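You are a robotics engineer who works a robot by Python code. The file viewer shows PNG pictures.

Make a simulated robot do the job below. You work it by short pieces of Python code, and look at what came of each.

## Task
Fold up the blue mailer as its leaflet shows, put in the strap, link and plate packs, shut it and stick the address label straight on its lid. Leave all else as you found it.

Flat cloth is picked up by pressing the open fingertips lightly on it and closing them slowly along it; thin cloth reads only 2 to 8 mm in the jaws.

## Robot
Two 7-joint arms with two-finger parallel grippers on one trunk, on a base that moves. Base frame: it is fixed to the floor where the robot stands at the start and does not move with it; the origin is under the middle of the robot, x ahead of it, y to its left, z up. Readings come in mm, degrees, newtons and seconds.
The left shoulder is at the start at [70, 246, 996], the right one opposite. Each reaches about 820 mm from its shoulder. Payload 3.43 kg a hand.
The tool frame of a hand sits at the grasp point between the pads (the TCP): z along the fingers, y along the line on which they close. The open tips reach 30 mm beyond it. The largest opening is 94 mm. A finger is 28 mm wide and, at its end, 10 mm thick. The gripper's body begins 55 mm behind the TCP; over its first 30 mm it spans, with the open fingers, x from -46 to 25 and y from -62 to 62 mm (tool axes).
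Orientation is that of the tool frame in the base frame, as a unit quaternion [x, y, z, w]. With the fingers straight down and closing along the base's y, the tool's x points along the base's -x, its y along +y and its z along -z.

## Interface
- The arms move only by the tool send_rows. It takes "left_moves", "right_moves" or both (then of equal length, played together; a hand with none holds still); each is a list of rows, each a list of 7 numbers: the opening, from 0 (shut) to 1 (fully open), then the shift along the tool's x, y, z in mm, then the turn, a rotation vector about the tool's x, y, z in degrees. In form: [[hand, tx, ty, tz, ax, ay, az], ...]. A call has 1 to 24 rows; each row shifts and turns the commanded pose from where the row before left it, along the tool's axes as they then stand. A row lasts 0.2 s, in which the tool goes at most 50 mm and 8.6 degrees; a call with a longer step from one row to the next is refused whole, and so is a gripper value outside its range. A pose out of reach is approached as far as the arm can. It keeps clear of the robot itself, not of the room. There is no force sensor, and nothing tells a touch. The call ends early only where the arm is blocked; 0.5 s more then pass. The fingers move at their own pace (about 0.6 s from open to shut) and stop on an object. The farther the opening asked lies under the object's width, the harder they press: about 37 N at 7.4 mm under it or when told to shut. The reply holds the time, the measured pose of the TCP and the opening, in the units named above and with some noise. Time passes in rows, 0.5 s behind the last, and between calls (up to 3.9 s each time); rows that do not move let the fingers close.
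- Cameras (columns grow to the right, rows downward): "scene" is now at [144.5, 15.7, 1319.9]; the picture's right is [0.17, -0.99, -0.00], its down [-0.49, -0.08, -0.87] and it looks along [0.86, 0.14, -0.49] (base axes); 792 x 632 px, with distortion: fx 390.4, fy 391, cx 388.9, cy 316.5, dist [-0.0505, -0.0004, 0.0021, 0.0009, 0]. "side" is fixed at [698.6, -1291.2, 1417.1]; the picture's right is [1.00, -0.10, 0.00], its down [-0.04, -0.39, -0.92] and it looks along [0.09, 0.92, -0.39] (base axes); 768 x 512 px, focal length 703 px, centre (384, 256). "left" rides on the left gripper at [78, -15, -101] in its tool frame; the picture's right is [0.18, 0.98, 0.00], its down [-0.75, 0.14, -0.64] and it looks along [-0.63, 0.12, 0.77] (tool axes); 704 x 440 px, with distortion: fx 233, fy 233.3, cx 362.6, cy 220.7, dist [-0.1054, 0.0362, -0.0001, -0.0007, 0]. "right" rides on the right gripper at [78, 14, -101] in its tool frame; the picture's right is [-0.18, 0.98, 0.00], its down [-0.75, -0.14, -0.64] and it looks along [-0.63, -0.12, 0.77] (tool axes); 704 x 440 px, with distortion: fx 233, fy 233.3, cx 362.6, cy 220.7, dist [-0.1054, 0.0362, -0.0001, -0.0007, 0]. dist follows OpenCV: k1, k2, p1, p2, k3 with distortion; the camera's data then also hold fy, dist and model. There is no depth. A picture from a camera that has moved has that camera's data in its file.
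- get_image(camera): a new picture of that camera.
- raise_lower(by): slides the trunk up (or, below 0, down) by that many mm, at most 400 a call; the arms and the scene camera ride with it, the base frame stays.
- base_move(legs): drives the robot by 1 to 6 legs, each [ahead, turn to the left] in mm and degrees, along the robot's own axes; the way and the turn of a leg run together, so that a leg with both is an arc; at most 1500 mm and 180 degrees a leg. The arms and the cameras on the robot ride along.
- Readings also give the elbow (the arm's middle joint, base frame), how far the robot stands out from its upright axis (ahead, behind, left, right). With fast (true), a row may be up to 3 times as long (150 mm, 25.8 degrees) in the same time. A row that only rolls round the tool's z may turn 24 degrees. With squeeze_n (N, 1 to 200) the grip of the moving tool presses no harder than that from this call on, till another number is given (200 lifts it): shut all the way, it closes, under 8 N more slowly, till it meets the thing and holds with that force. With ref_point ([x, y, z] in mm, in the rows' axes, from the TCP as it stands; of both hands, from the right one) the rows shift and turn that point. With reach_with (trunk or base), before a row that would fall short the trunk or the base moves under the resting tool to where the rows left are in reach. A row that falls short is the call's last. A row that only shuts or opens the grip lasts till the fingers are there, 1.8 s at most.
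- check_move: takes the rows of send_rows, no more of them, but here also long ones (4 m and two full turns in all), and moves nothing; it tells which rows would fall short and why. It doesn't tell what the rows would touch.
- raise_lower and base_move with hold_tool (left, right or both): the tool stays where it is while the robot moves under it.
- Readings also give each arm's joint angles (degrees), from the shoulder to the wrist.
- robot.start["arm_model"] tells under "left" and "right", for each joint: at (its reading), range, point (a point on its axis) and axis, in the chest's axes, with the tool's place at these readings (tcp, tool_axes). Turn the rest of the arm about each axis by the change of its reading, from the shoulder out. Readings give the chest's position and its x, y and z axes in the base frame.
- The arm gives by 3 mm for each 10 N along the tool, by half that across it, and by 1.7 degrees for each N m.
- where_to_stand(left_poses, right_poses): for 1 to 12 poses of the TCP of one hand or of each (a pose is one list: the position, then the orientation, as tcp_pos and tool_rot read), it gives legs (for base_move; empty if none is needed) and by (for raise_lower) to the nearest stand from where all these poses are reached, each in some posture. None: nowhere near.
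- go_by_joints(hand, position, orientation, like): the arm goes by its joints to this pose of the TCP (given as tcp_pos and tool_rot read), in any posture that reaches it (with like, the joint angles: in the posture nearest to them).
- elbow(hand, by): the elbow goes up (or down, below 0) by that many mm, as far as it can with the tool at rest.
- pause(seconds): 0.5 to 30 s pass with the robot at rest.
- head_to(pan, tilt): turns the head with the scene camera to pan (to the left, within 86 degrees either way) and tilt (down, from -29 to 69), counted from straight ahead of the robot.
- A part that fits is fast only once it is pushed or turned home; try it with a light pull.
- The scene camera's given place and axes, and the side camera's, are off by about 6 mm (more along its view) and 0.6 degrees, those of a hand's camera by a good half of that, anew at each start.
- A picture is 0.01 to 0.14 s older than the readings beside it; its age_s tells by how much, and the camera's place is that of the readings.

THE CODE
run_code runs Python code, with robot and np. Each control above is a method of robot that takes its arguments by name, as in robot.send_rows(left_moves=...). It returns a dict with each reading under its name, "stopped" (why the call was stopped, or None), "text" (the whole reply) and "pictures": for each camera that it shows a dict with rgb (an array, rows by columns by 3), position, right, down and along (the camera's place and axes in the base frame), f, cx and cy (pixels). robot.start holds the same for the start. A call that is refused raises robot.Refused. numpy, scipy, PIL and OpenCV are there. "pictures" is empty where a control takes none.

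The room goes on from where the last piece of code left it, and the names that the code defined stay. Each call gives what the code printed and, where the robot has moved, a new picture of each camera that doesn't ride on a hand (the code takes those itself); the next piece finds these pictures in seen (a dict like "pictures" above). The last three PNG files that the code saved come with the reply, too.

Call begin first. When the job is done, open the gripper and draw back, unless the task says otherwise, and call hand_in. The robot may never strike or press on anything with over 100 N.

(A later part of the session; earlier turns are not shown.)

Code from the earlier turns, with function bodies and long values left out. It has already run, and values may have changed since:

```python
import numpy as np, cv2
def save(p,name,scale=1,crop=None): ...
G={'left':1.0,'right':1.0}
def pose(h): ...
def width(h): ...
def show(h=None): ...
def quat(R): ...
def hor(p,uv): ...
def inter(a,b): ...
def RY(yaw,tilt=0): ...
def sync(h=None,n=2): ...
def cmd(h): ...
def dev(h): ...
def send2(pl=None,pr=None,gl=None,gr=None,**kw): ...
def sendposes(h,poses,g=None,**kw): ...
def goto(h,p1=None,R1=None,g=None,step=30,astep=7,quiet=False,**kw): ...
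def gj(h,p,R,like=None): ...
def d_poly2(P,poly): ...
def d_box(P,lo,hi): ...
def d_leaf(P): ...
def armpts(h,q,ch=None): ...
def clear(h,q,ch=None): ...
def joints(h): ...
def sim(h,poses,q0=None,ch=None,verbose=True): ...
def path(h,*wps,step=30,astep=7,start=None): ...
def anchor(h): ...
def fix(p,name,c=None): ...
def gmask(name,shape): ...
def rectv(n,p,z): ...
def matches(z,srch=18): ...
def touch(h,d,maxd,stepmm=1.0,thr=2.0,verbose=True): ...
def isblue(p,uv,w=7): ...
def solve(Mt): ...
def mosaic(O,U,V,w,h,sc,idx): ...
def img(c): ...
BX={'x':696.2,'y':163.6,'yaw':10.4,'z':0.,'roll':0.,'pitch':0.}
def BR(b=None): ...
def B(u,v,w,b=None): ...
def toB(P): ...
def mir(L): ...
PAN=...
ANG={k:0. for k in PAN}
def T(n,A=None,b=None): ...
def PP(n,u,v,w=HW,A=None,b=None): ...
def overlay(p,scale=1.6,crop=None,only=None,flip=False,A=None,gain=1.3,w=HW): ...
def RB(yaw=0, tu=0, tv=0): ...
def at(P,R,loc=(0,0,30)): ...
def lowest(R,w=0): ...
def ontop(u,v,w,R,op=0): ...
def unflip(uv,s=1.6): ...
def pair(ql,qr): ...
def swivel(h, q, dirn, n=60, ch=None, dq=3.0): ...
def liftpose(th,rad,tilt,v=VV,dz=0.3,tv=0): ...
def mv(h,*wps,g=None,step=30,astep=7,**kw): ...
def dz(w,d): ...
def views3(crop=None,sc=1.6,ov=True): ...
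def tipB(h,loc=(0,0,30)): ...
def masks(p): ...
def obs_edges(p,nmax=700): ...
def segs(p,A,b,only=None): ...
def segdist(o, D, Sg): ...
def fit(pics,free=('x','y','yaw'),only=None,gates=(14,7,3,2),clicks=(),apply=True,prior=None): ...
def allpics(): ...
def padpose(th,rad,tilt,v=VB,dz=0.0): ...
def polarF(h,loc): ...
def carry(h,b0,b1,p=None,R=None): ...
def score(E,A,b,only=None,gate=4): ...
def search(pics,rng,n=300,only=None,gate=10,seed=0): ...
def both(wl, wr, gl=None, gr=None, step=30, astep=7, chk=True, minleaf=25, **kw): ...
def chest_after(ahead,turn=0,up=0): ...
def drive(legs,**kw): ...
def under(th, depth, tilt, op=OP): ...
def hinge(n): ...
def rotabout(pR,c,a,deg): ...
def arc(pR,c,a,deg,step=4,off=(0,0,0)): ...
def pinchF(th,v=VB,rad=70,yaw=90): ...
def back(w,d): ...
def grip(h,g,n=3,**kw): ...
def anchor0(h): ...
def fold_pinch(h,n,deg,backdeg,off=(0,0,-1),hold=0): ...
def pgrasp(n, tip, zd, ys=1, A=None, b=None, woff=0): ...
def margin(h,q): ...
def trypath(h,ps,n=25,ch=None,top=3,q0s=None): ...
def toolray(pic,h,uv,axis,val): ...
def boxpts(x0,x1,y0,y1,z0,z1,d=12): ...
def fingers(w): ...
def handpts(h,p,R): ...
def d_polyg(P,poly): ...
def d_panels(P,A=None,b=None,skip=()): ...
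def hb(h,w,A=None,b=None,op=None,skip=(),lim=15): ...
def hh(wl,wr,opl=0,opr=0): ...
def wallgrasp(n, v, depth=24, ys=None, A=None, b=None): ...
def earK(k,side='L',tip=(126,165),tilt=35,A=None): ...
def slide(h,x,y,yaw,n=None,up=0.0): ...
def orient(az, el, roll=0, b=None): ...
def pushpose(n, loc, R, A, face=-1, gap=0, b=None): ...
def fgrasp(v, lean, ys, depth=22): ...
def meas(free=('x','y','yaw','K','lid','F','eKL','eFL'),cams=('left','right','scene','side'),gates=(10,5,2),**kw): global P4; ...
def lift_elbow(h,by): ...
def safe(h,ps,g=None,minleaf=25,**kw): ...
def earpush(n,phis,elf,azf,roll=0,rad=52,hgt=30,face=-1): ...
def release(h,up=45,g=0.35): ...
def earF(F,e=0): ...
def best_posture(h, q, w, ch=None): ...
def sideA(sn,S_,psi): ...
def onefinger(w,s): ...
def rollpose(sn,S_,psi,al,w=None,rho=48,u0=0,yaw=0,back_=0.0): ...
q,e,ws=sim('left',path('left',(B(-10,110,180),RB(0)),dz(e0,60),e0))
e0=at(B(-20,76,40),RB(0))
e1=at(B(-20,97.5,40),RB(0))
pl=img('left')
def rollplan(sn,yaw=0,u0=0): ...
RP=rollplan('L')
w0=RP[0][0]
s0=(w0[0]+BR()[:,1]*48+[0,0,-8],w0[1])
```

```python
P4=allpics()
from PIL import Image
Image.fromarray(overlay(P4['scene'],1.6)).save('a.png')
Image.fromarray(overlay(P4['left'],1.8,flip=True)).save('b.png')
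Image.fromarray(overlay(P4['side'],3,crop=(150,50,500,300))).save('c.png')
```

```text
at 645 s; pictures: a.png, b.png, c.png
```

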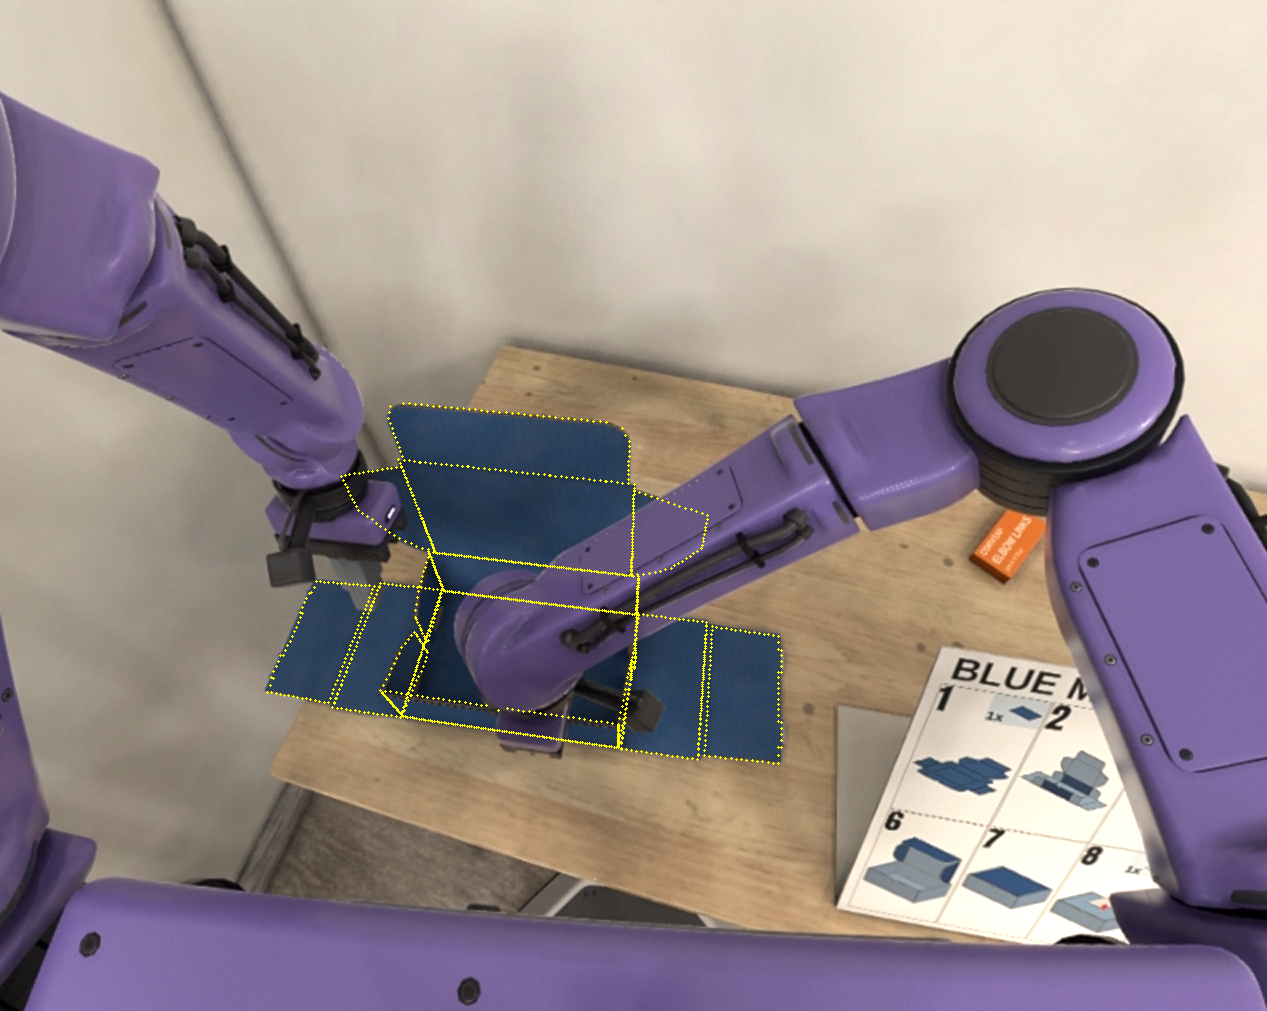

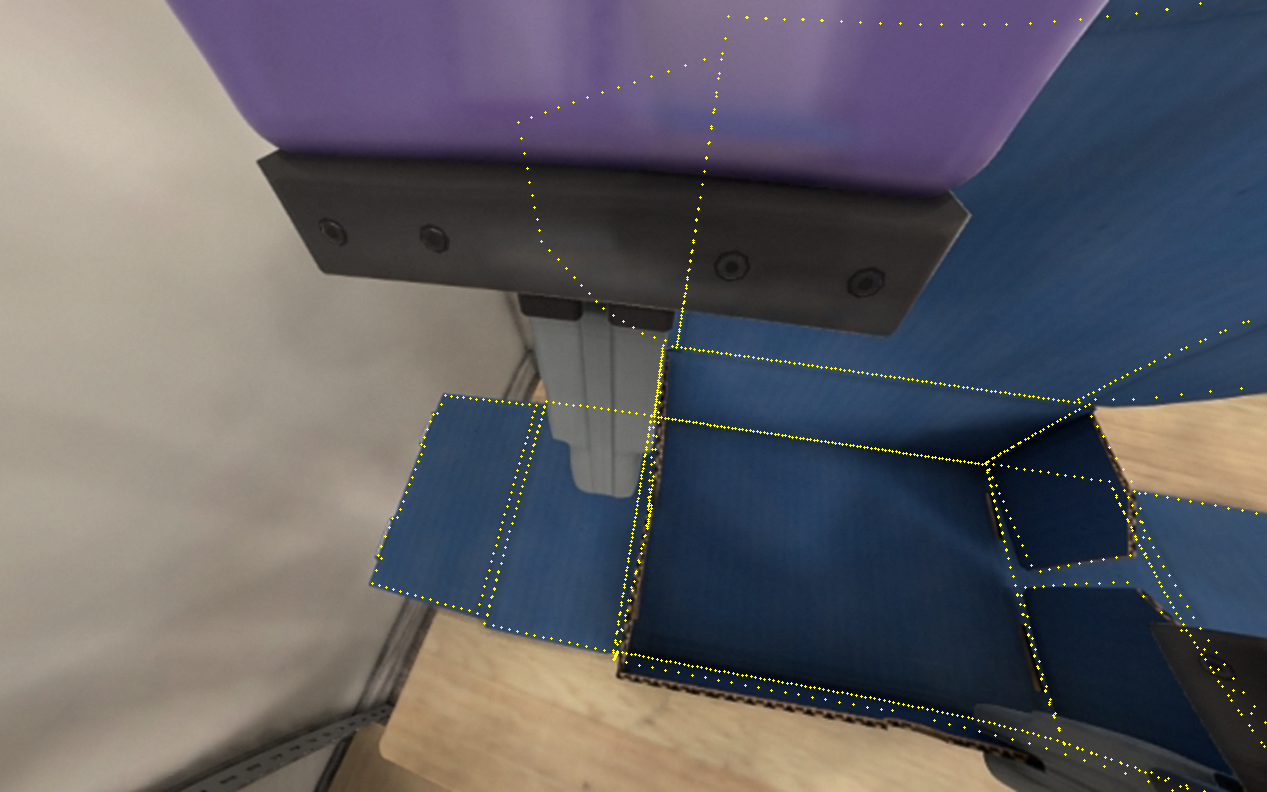

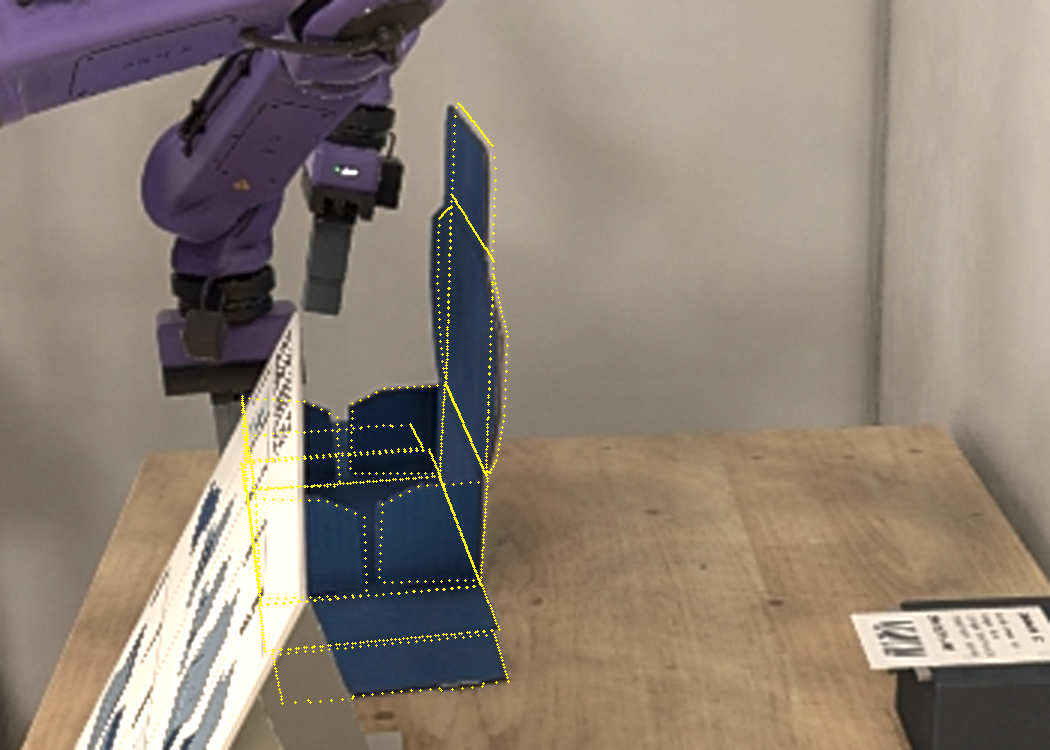

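```python
ANG['F']=89
fit([P4[c] for c in ('left','right','scene')],free=('x','y','yaw','F','K','lid','SL'),gates=(5,3,2))
RP=rollplan('L')
for i,(w,op,A) in enumerate(RP):
    print(i,A['SL'],A['IL']*2,round(op,1),np.round(toB(w[0]),1),hb('left',w,A,op=op),round(hh(w,cmd('right'))))
print(PAN['IL'],PAN['SL'],PAN['spL'],PAN['eFL'],sep='\n')
```

```text
fit {'x': (589.2, 0.1), 'y': (208.4, 0.1), 'yaw': (7.9, 0.0), 'F': (89.2, 0.1), 'K': (85.2, 0.1), 'lid': (0.9, 0.2), 'SL': (-2.9, 0.1)} n [(593, 700), (473, 700), (533, 700)] rms 0.68
0 0 0.0 56 [  0.  300.1 -47.2] {'f:IL': 1} 333
1 6 1.92 56 [  0.  304.4 -20. ] {'f:IL': 0} 328
2 12 3.84 56 [  0.  304.8   3.3] {'f:IL': 2} 322
3 20 6.4 56 [  0.  300.1  32.1] {'f:IL': 0} 311
4 28 8.96 56 [  0.  290.1  58.4] {'f:IL': 1} 293
5 36 11.52 56 [  0.  276.4  81.4] {'f:IL': 0} 273
6 44 14.08 56 [ -0.  259.  101.5] {'f:IL': 0} 251
7 52 16.64 56 [ -0.  240.8 116.7] {'f:IL': 0} 230
8 60 19.2 56 [ -0.  222.  128.3] {'f:IL': 0} 210
9 68 21.76 56 [ -0.  201.6 136.6] {'f:IL': 0} 190
10 76 24.32 56 [  0.  180.3 141.6] {'f:IL': 0} 169
11 83 26.560000000000002 56 [ -0.  161.3 143.1] {'f:IL': 0} 151
12 90 28.8 56 [  0.  142.5 141.8] {'f:IL': 0} 134
13 90 38.0 56 [  0.  134.5 139.1] {'f:IL': 0} 127
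14 90 47.0 56 [ -0.  127.5 133.7] {'f:IL': 0} 120
15 90 56.0 56 [  0.  121.6 127.2] {'f:IL': 0} 114
16 90 64.0 56 [  0.  117.5 120.9] {'f:SL': 6, 'f:spL': 7, 'f:IL': 0} 110
17 90 72.0 57.3 [  0.  110.5 116.4] {'f:SL': 0, 'f:spL': 4, 'f:IL': 0} 103
18 90 81.0 60.0 [ -0.  109.3 108.2] {'f:eFL': 8, 'f:eKL': 7, 'f:SL': 0, 'f:spL': 8, 'f:IL': 0} 102
19 90 90.0 61.3 [  0.  108.7 100. ] {'f:eFL': 8, 'f:eKL': 7, 'f:SL': 0, 'f:IL': 0} 102
20 90 99.0 59.1 [ -0.  106.7  95.5] {'f:eFL': 8, 'f:eKL': 7, 'f:SL': 0, 'f:IL': 0} 95
21 90 108.0 56.1 [ -0.  105.3  91.1] {'f:eFL': 8, 'f:eKL': 7, 'f:SL': 0, 'f:IL': 0} 89
22 90 117.0 52.4 [ -0.  104.4  86.7] {'f:eFL': 8, 'f:eKL': 7, 'f:SL': 0, 'f:IL': 0} 83
23 90 126.0 47.9 [ -0.  104.   82.5] {'f:eFL': 8, 'f:eKL': 7, 'f:SL': 0, 'f:spL': 8, 'f:IL': 0} 78
24 90 135.0 42.8 [ -0.  104.1  78.6] {'f:eFL': 8, 'f:eKL': 7, 'f:SL': 0, 'f:spL': 6, 'f:IL': 0} 75
25 90 144.0 37.1 [ -0.  104.6  74.9] {'f:eFL': 8, 'f:eKL': 7, 'f:SL': 0, 'f:spL': 4, 'f:IL': 0} 71
26 90 152.0 31.6 [  0.  105.9  71.7] {'f:eFL': 8, 'f:eKL': 7, 'f:SL': 0, 'f:spL': 4, 'f:IL': 0} 69
27 90 160.0 25.7 [ -0.  108.9  68.4] {'f:eFL': 8, 'f:eKL': 7, 'f:SL': 0, 'f:spL': 1, 'f:IL': 0} 73
28 90 166.0 21.0 [  0.  111.2  66.4] {'f:eFL': 8, 'f:eKL': 7, 'f:SL': 0, 'f:spL': 1, 'f:IL': 0} 75
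29 90 172.0 16.1 [ -0.  113.6  65. ] {'f:eFL': 5, 'f:eKL': 6, 'f:SL': 0, 'f:spL': 2, 'f:IL': 0} 77
('spL', (0, 207.5), (1, 0), [(-73, 207.5), (73, 207.5), (71, 284.3), (55, 284.3), (54, 287.5), (28, 287.5), (27, 284.3), (-27, 284.3), (-28, 287.5), (-54, 287.5), (-55, 284.3), (-71, 284.3)])
('base', (0, 120.3), (1, 0), [(-77.5, 120.3), (77.5, 120.3), (77.5, 200.8), (-77.5, 200.8)])
('SL', (0, 200.8), (1, 0), [(-73, 200.8), (73, 200.8), (73, 207.5), (-73, 207.5)])
('F', (0, 118), (1, 0), [(-80.0, 118), (-80.0, 186.5), (-84.0, 190.5), (-137.5, 190.5), (-150.5, 166), (-153.5, 118)])
at 645 s; pictures: none, as the robot has not moved
```

```python
R0=RP[0][0][1]
s0=(RP[0][0][0]+BR()[:,1]*48+[0,0,-8],R0)
print(np.round(toB(s0[0])),np.round(s0[0]))
w1=(B(0,230,170),RB(0,0,-20))
ps=path('left',w1,dz(s0,130),s0)
for w in ps[::2]: print(np.round(toB(w[0])),hb('left',w,op=56))
print(sim('left',ps+[r[0] for r in RP],verbose=False))
```

```text
[  0. 348. -55.] [541. 553. 795.]
[  0. 155. 170.] {}
[  0. 205. 170.] {}
[  0. 250. 154.] {}
[  0. 289. 122.] {}
[  0. 328.  91.] {}
[  0. 348.  49.] {}
[  0. 348.  -3.] {}
[  0. 348. -55.] {}
(array([133.6,  -3.7,  -1.7, 124.2,  24.7, -11.8, -21.2]), np.float64(0.13764438148057884), {'leaf': 398, 'shelf': 83, 'wallL': 48, 'wallB': 452, 'table': 83, 'disp': 494})
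at 645 s; pictures: none, as the robot has not moved
```

```python
safe('left',ps,g=56/94); show()
P4=allpics()
Image.fromarray(overlay(P4['scene'],1.6)).save('a.png')
Image.fromarray(overlay(P4['left'],1.8,flip=True)).save('b.png')
```

```text
left [543.  552.8 794.9] z [0.09, -0.67, -0.74] y [-0.1, 0.73, -0.67] w 55.5 J [81, 50, 15, 50, 41, -83, -40] elb [398.3, 504.6, 1193.5]
right [519.6 143.8 937.4] z [0.01, 0.0, -1.0] y [-0.99, -0.14, -0.01] w 2.5 J [104, -6, 61, 108, -67, -68, 41] elb [633.7, -118.5, 1307.1]
t 648.3 chest [249.5, -1.4, 1251.1] base [250.7, -1.6, 12.0]
at 648 s; pictures: scene, side, a.png, b.png
```

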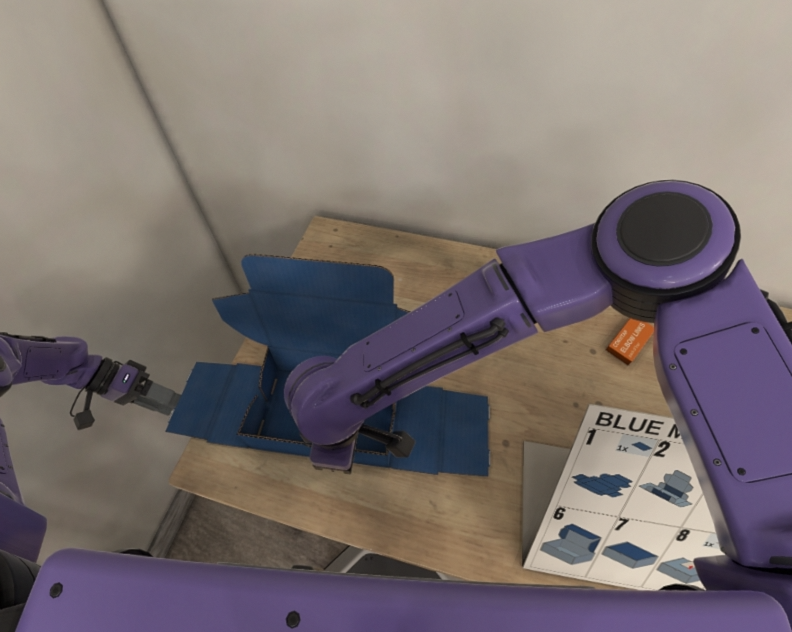

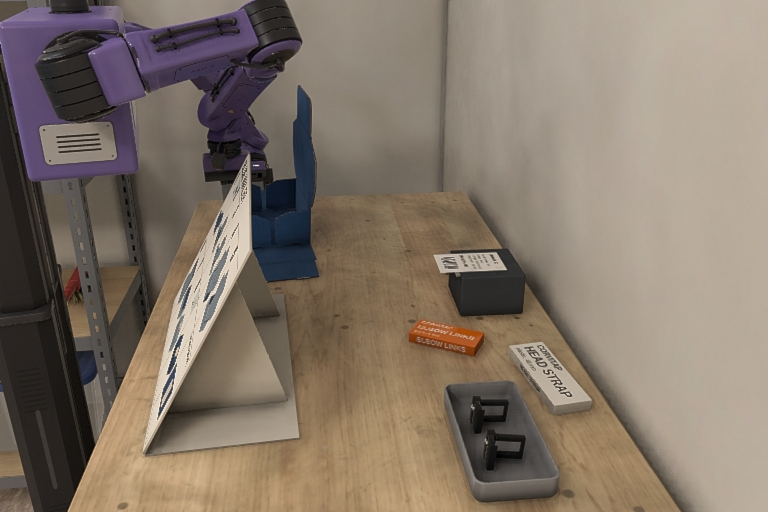

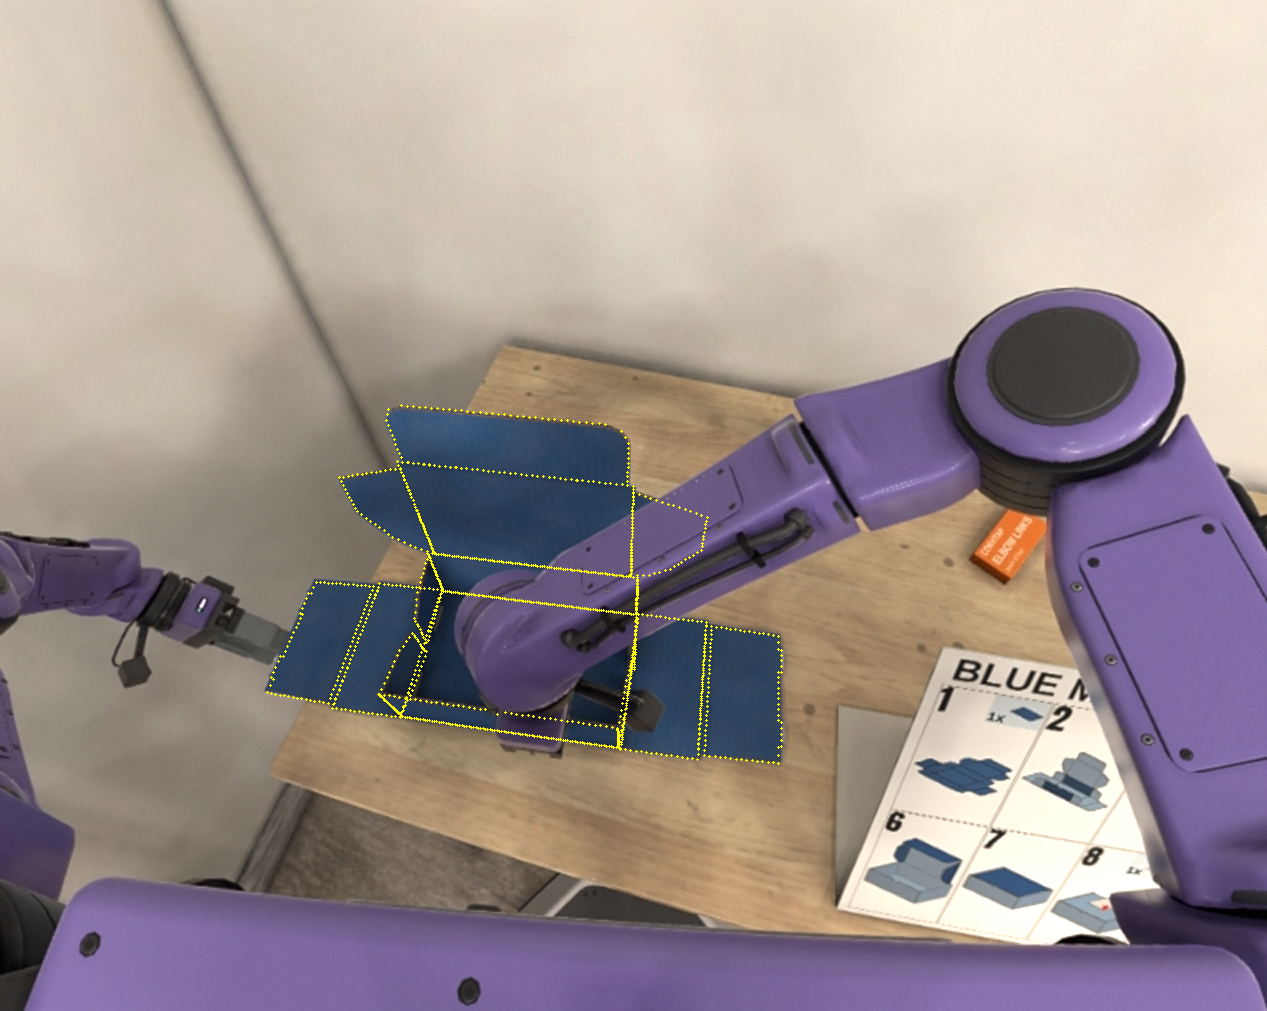

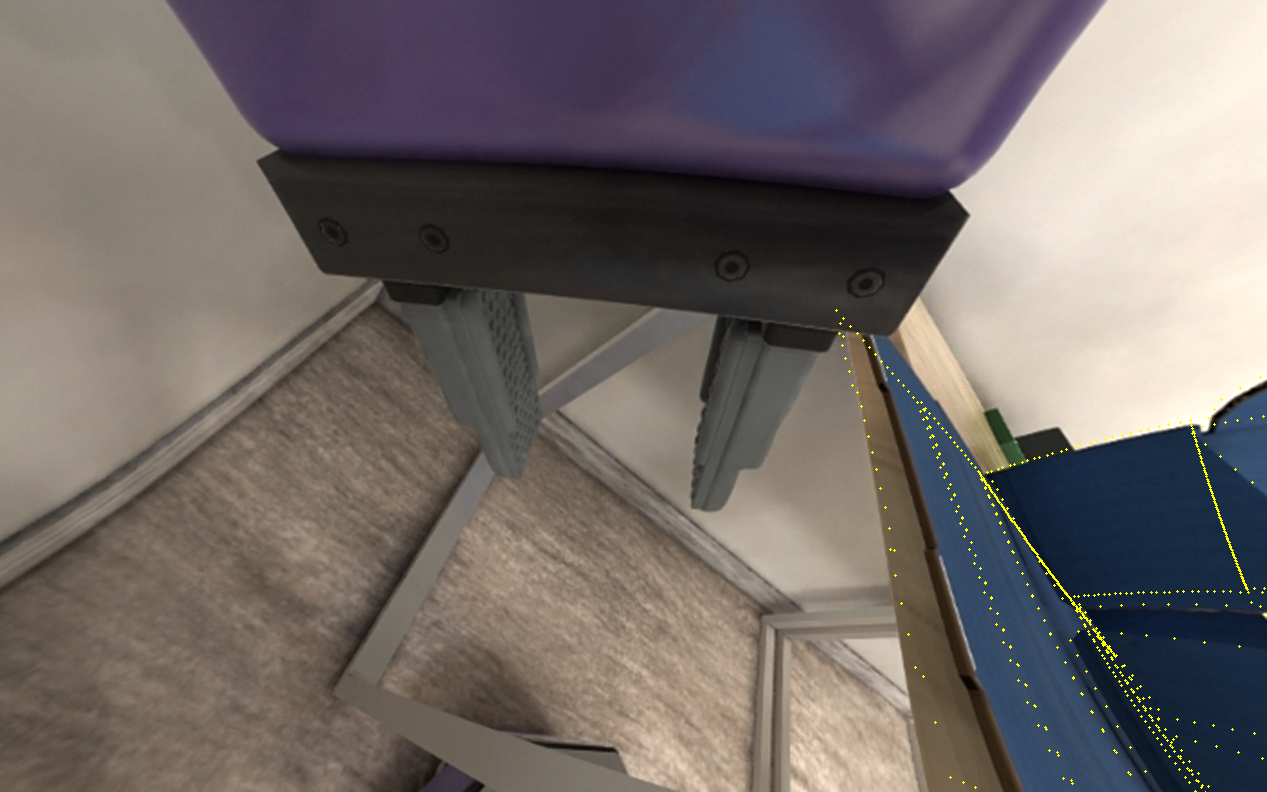

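```python
def runRP(h,RP,i0,i1,step=15,**kw):
    ps=[];gs=[]; st=cmd(h); g0=G[h]*94
    for w,op,A in RP[i0:i1]:
        q=path(h,w,step=step,astep=5,start=st); ps+=q; gs+=list(np.linspace(g0,op,len(q)+1)[1:]/94); st=w; g0=op
    safe(h,ps,g=gs,**kw); ANG.update({k:v for k,v in RP[i1-1][2].items() if k[:-1] in('S','sp','I')})
    print('dev',np.round(dev(h)[0],1),'w',width(h))
runRP('left',RP,0,9); show()
P4=allpics()
Image.fromarray(overlay(P4['scene'],3,crop=(100,200,520,520))).save('a.png')
Image.fromarray(overlay(P4['left'],1.8,flip=True)).save('b.png')
Image.fromarray(overlay(P4['right'],1.8)).save('c.png')
```

```text
dev [ 0.6 -0.1 -0.6] w 55.4
left [559.2 428.1 977.7] z [0.08, -0.58, -0.81] y [-0.11, 0.8, -0.59] w 55.4 J [144, 39, -18, 108, 28, -56, -35] elb [376.7, 468.9, 1415.5]
right [519.7 143.4 937.6] z [0.02, 0.01, -1.0] y [-0.99, -0.13, -0.02] w 2.5 J [104, -5, 61, 108, -67, -68, 42] elb [632.0, -115.6, 1306.7]
t 652.9 chest [249.0, -2.5, 1252.1] base [250.7, -1.6, 12.0]
at 653 s; pictures: scene, side, a.png, b.png, c.png
```

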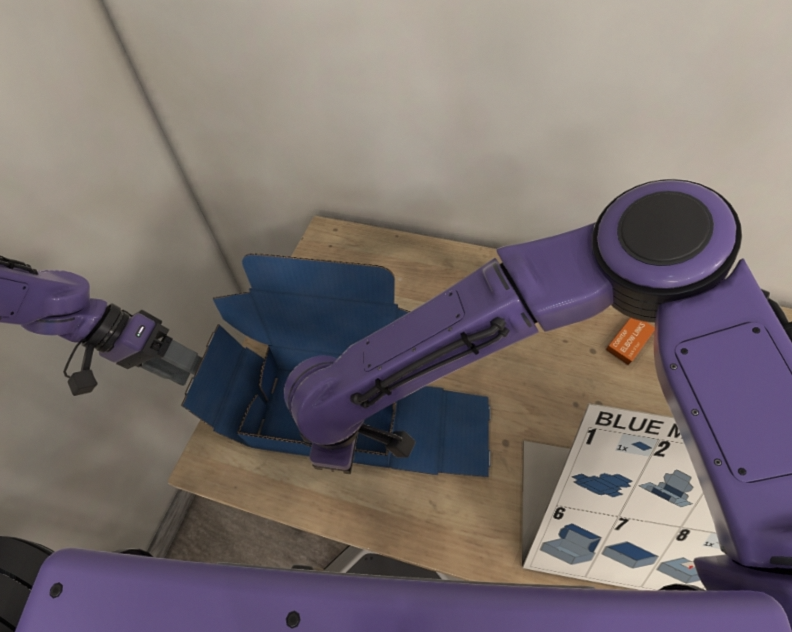

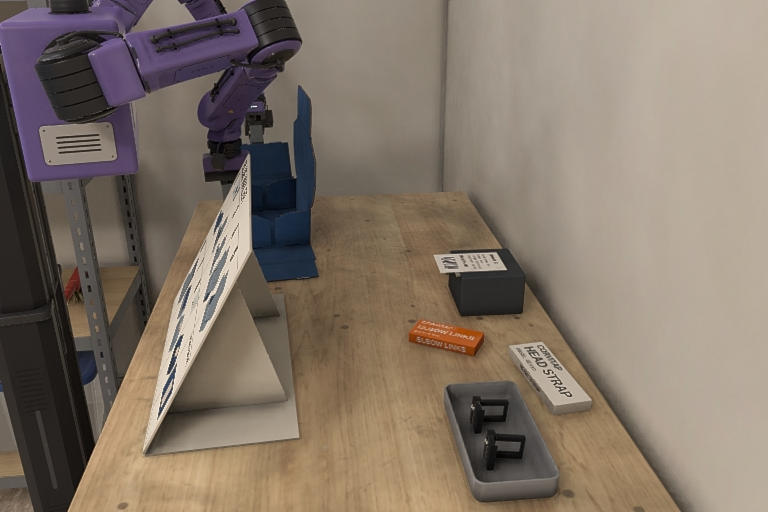

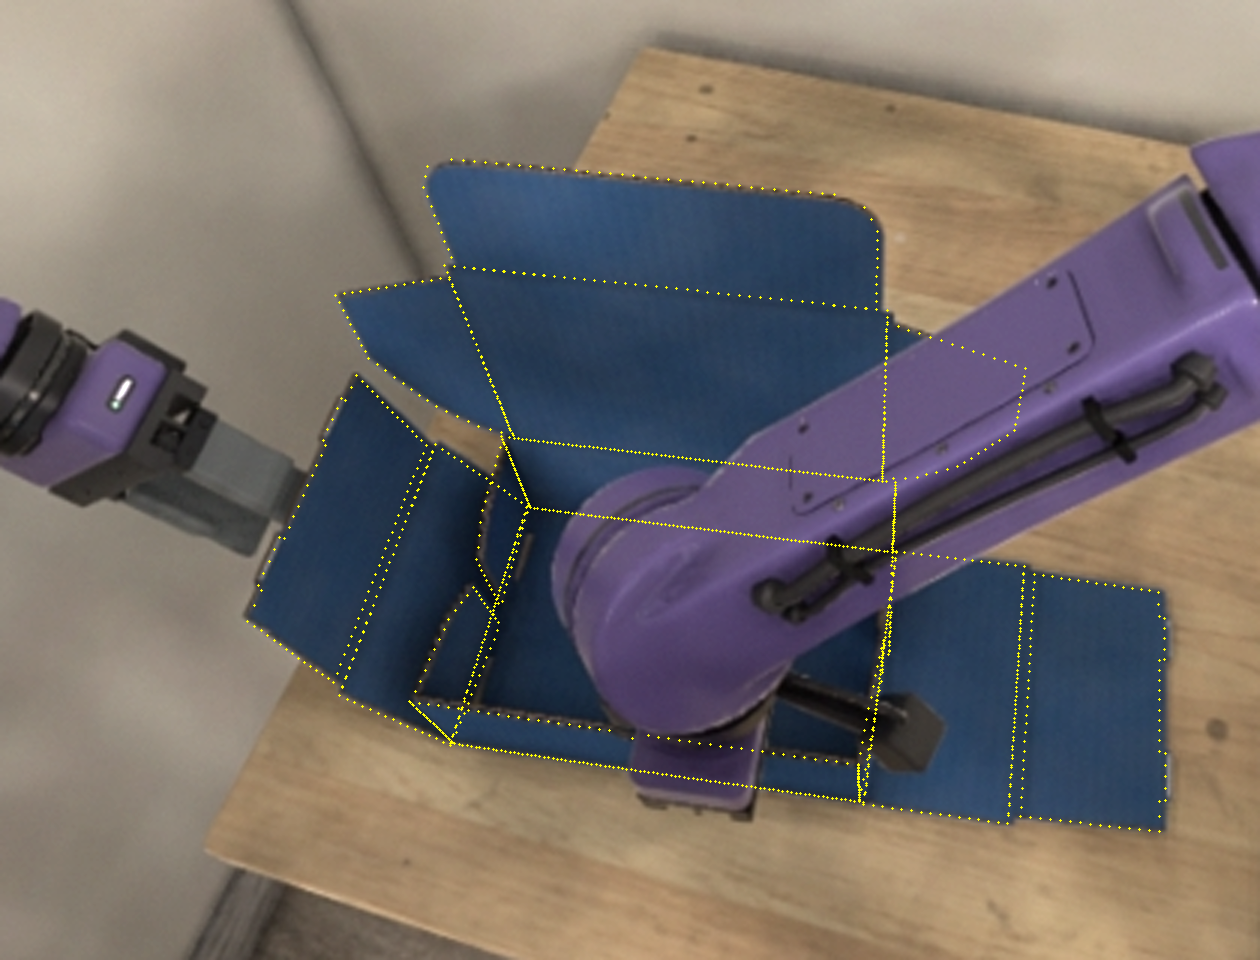

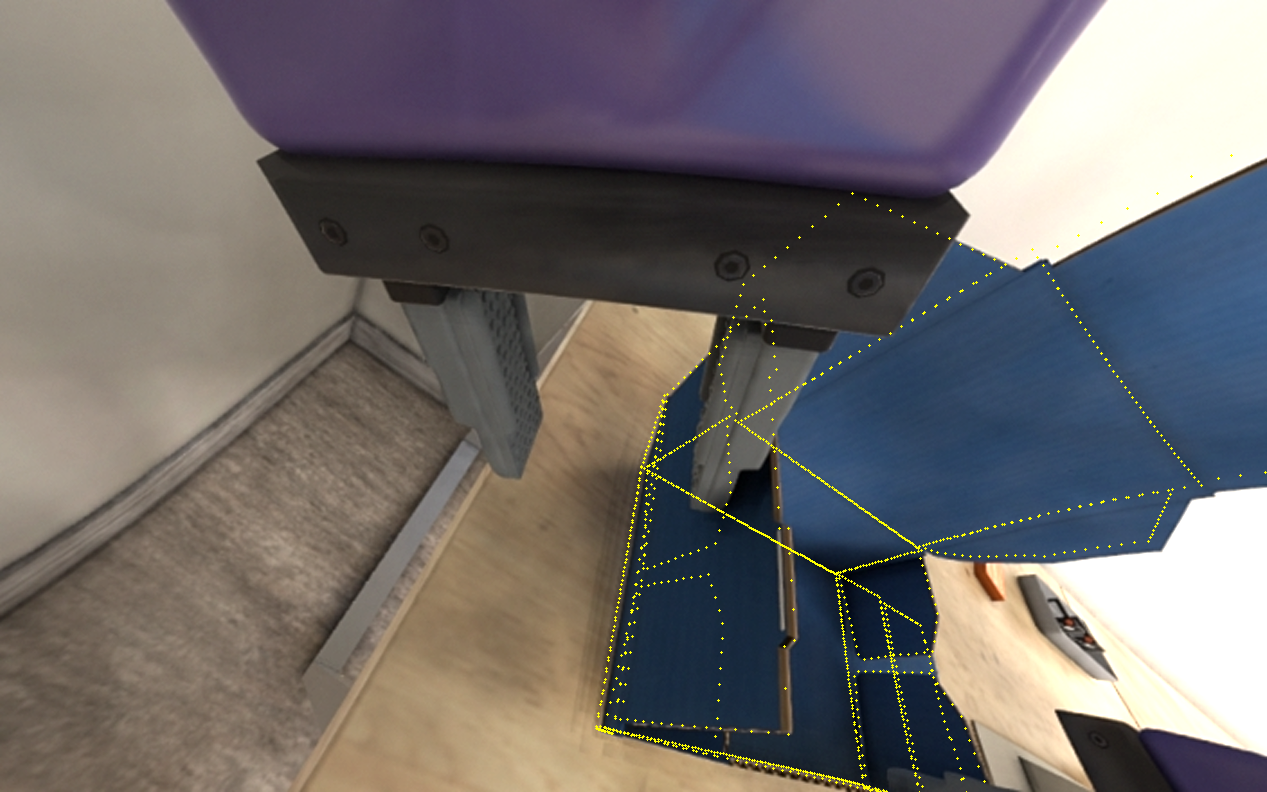

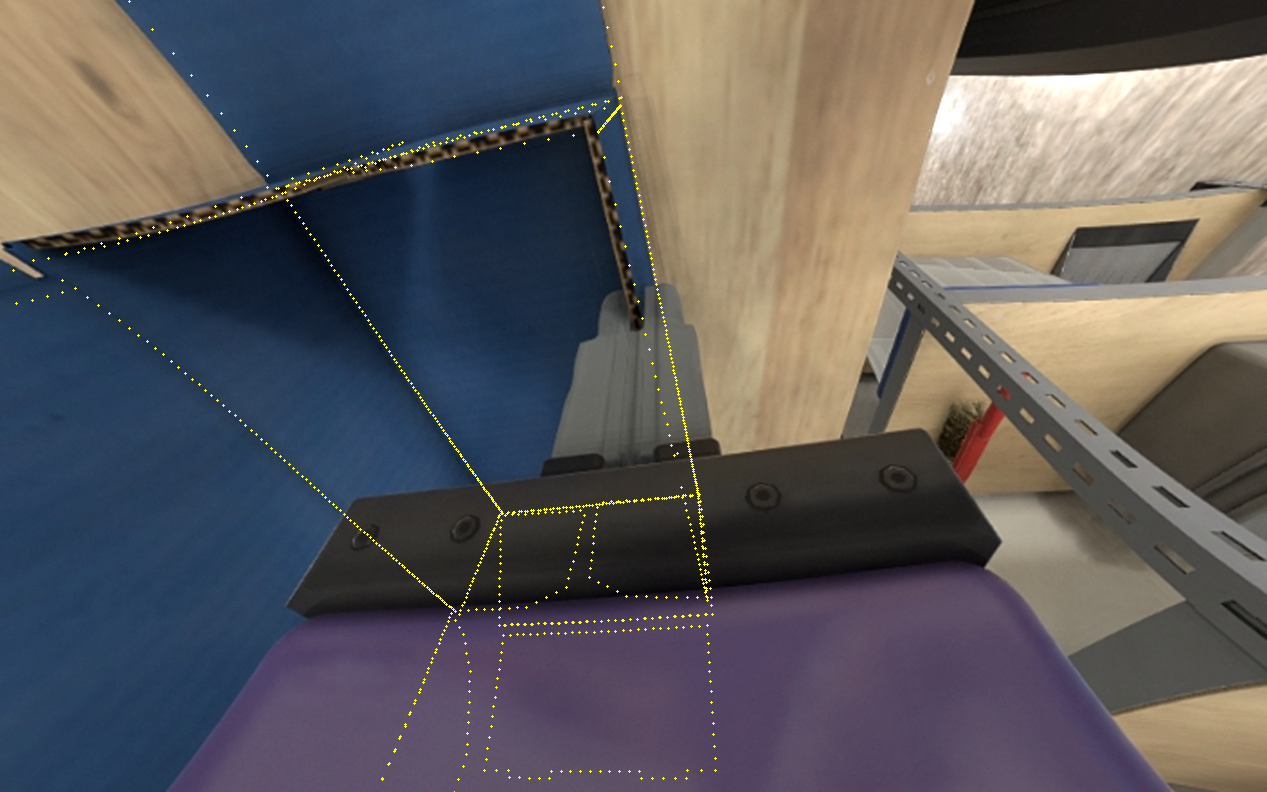

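```python
def look3(crop=(150,230,450,500)):
    global P4
    P4=allpics()
    Image.fromarray(overlay(P4['scene'],3.5,crop=crop)).save('a.png')
    Image.fromarray(overlay(P4['left'],1.8,flip=True)).save('b.png')
runRP('left',RP,9,17); show(); look3()
Image.fromarray(overlay(P4['side'],5,crop=(180,80,380,290))).save('c.png')
```

```text
dev [0.5 1.1 1.1] w 55.9
left [573.5 325.9 972. ] z [0.06, -0.47, -0.88] y [-0.12, 0.87, -0.47] w 55.9 J [143, 27, -7, 123, 27, -34, -33] elb [411.4, 423.2, 1438.9]
right [519.3 142.4 937.1] z [0.02, 0.0, -1.0] y [-0.99, -0.13, -0.02] w 2.5 J [104, -5, 61, 108, -67, -68, 41] elb [633.3, -115.0, 1305.3]
t 655.8 chest [248.7, -2.6, 1252.1] base [250.7, -1.6, 12.0]
at 656 s; pictures: scene, side, a.png, b.png, c.png
```

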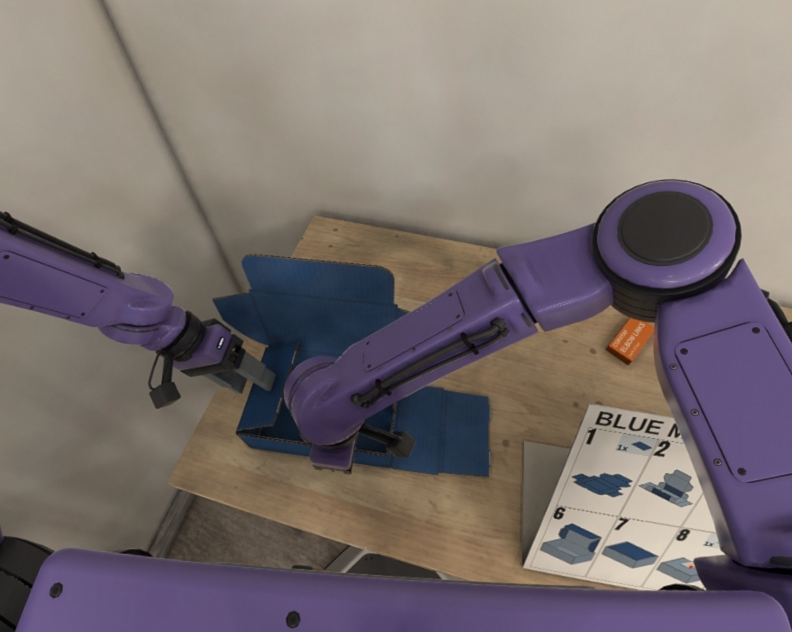

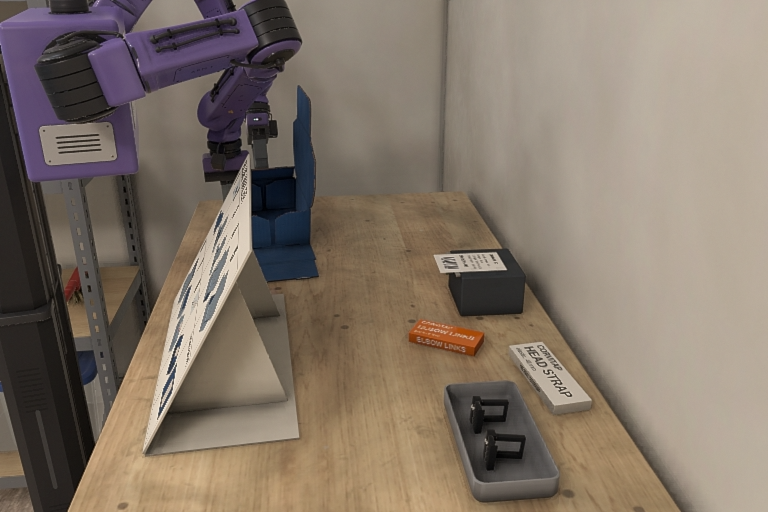

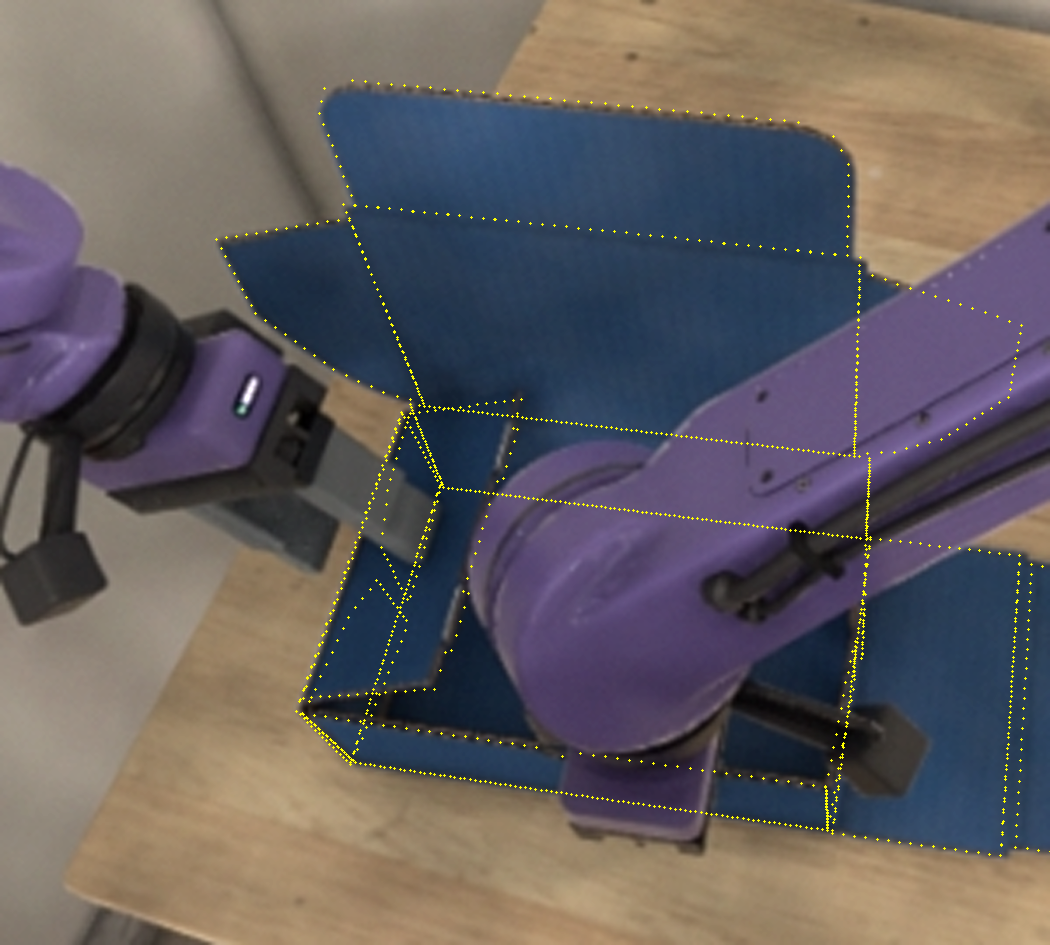

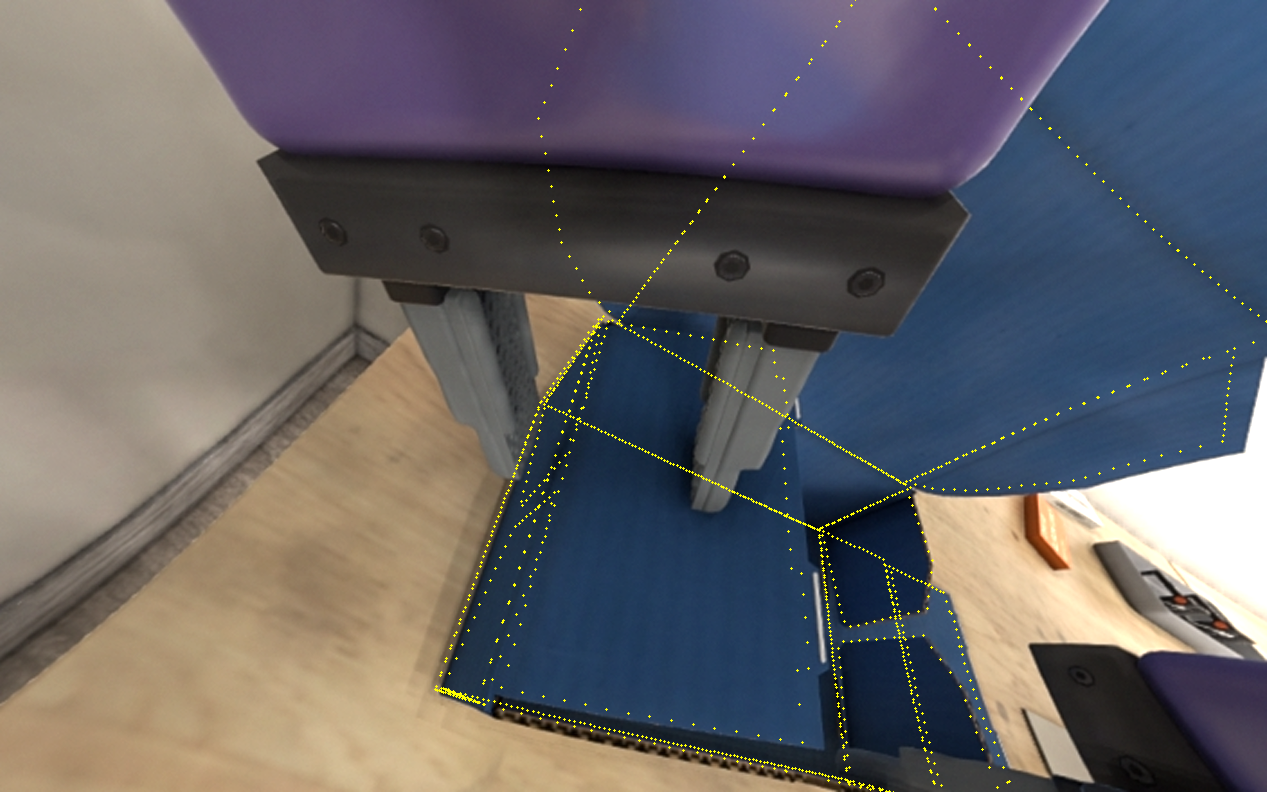

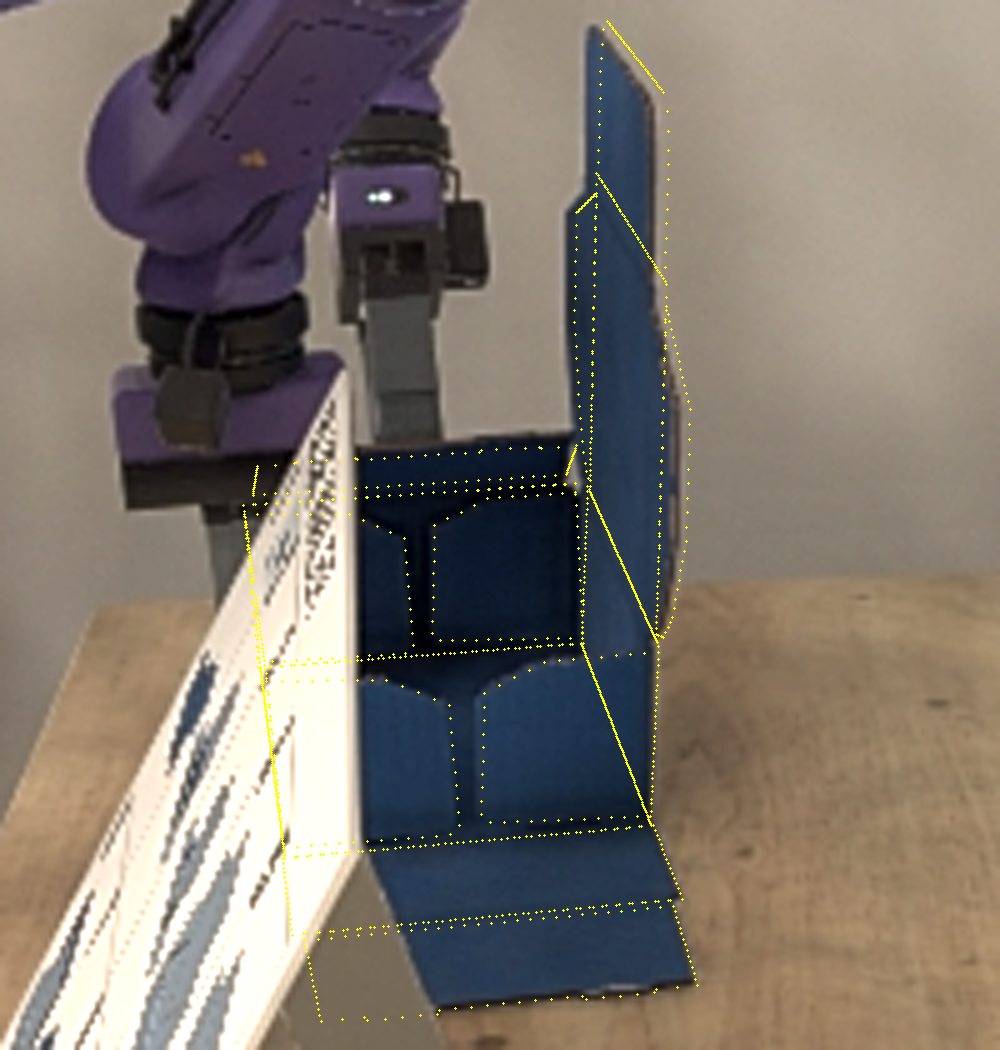

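```python
runRP('left',RP,17,22); show(); look3()
Image.fromarray(overlay(P4['side'],5,crop=(180,80,380,290))).save('c.png')
```

```text
dev [-1.5 -0.8  0.5] w 56.1
left [573.2 311.9 941.6] z [0.05, -0.34, -0.94] y [-0.13, 0.93, -0.34] w 56.1 J [138, 19, -3, 124, 26, -23, -32] elb [449.2, 390.0, 1433.7]
right [519.2 142.4 937.1] z [0.02, 0.0, -1.0] y [-0.99, -0.14, -0.02] w 2.5 J [104, -5, 61, 108, -67, -68, 41] elb [633.5, -118.9, 1305.6]
t 657.4 chest [248.8, -2.5, 1252.1] base [250.7, -1.6, 12.0]
at 657 s; pictures: scene, side, a.png, b.png, c.png
```

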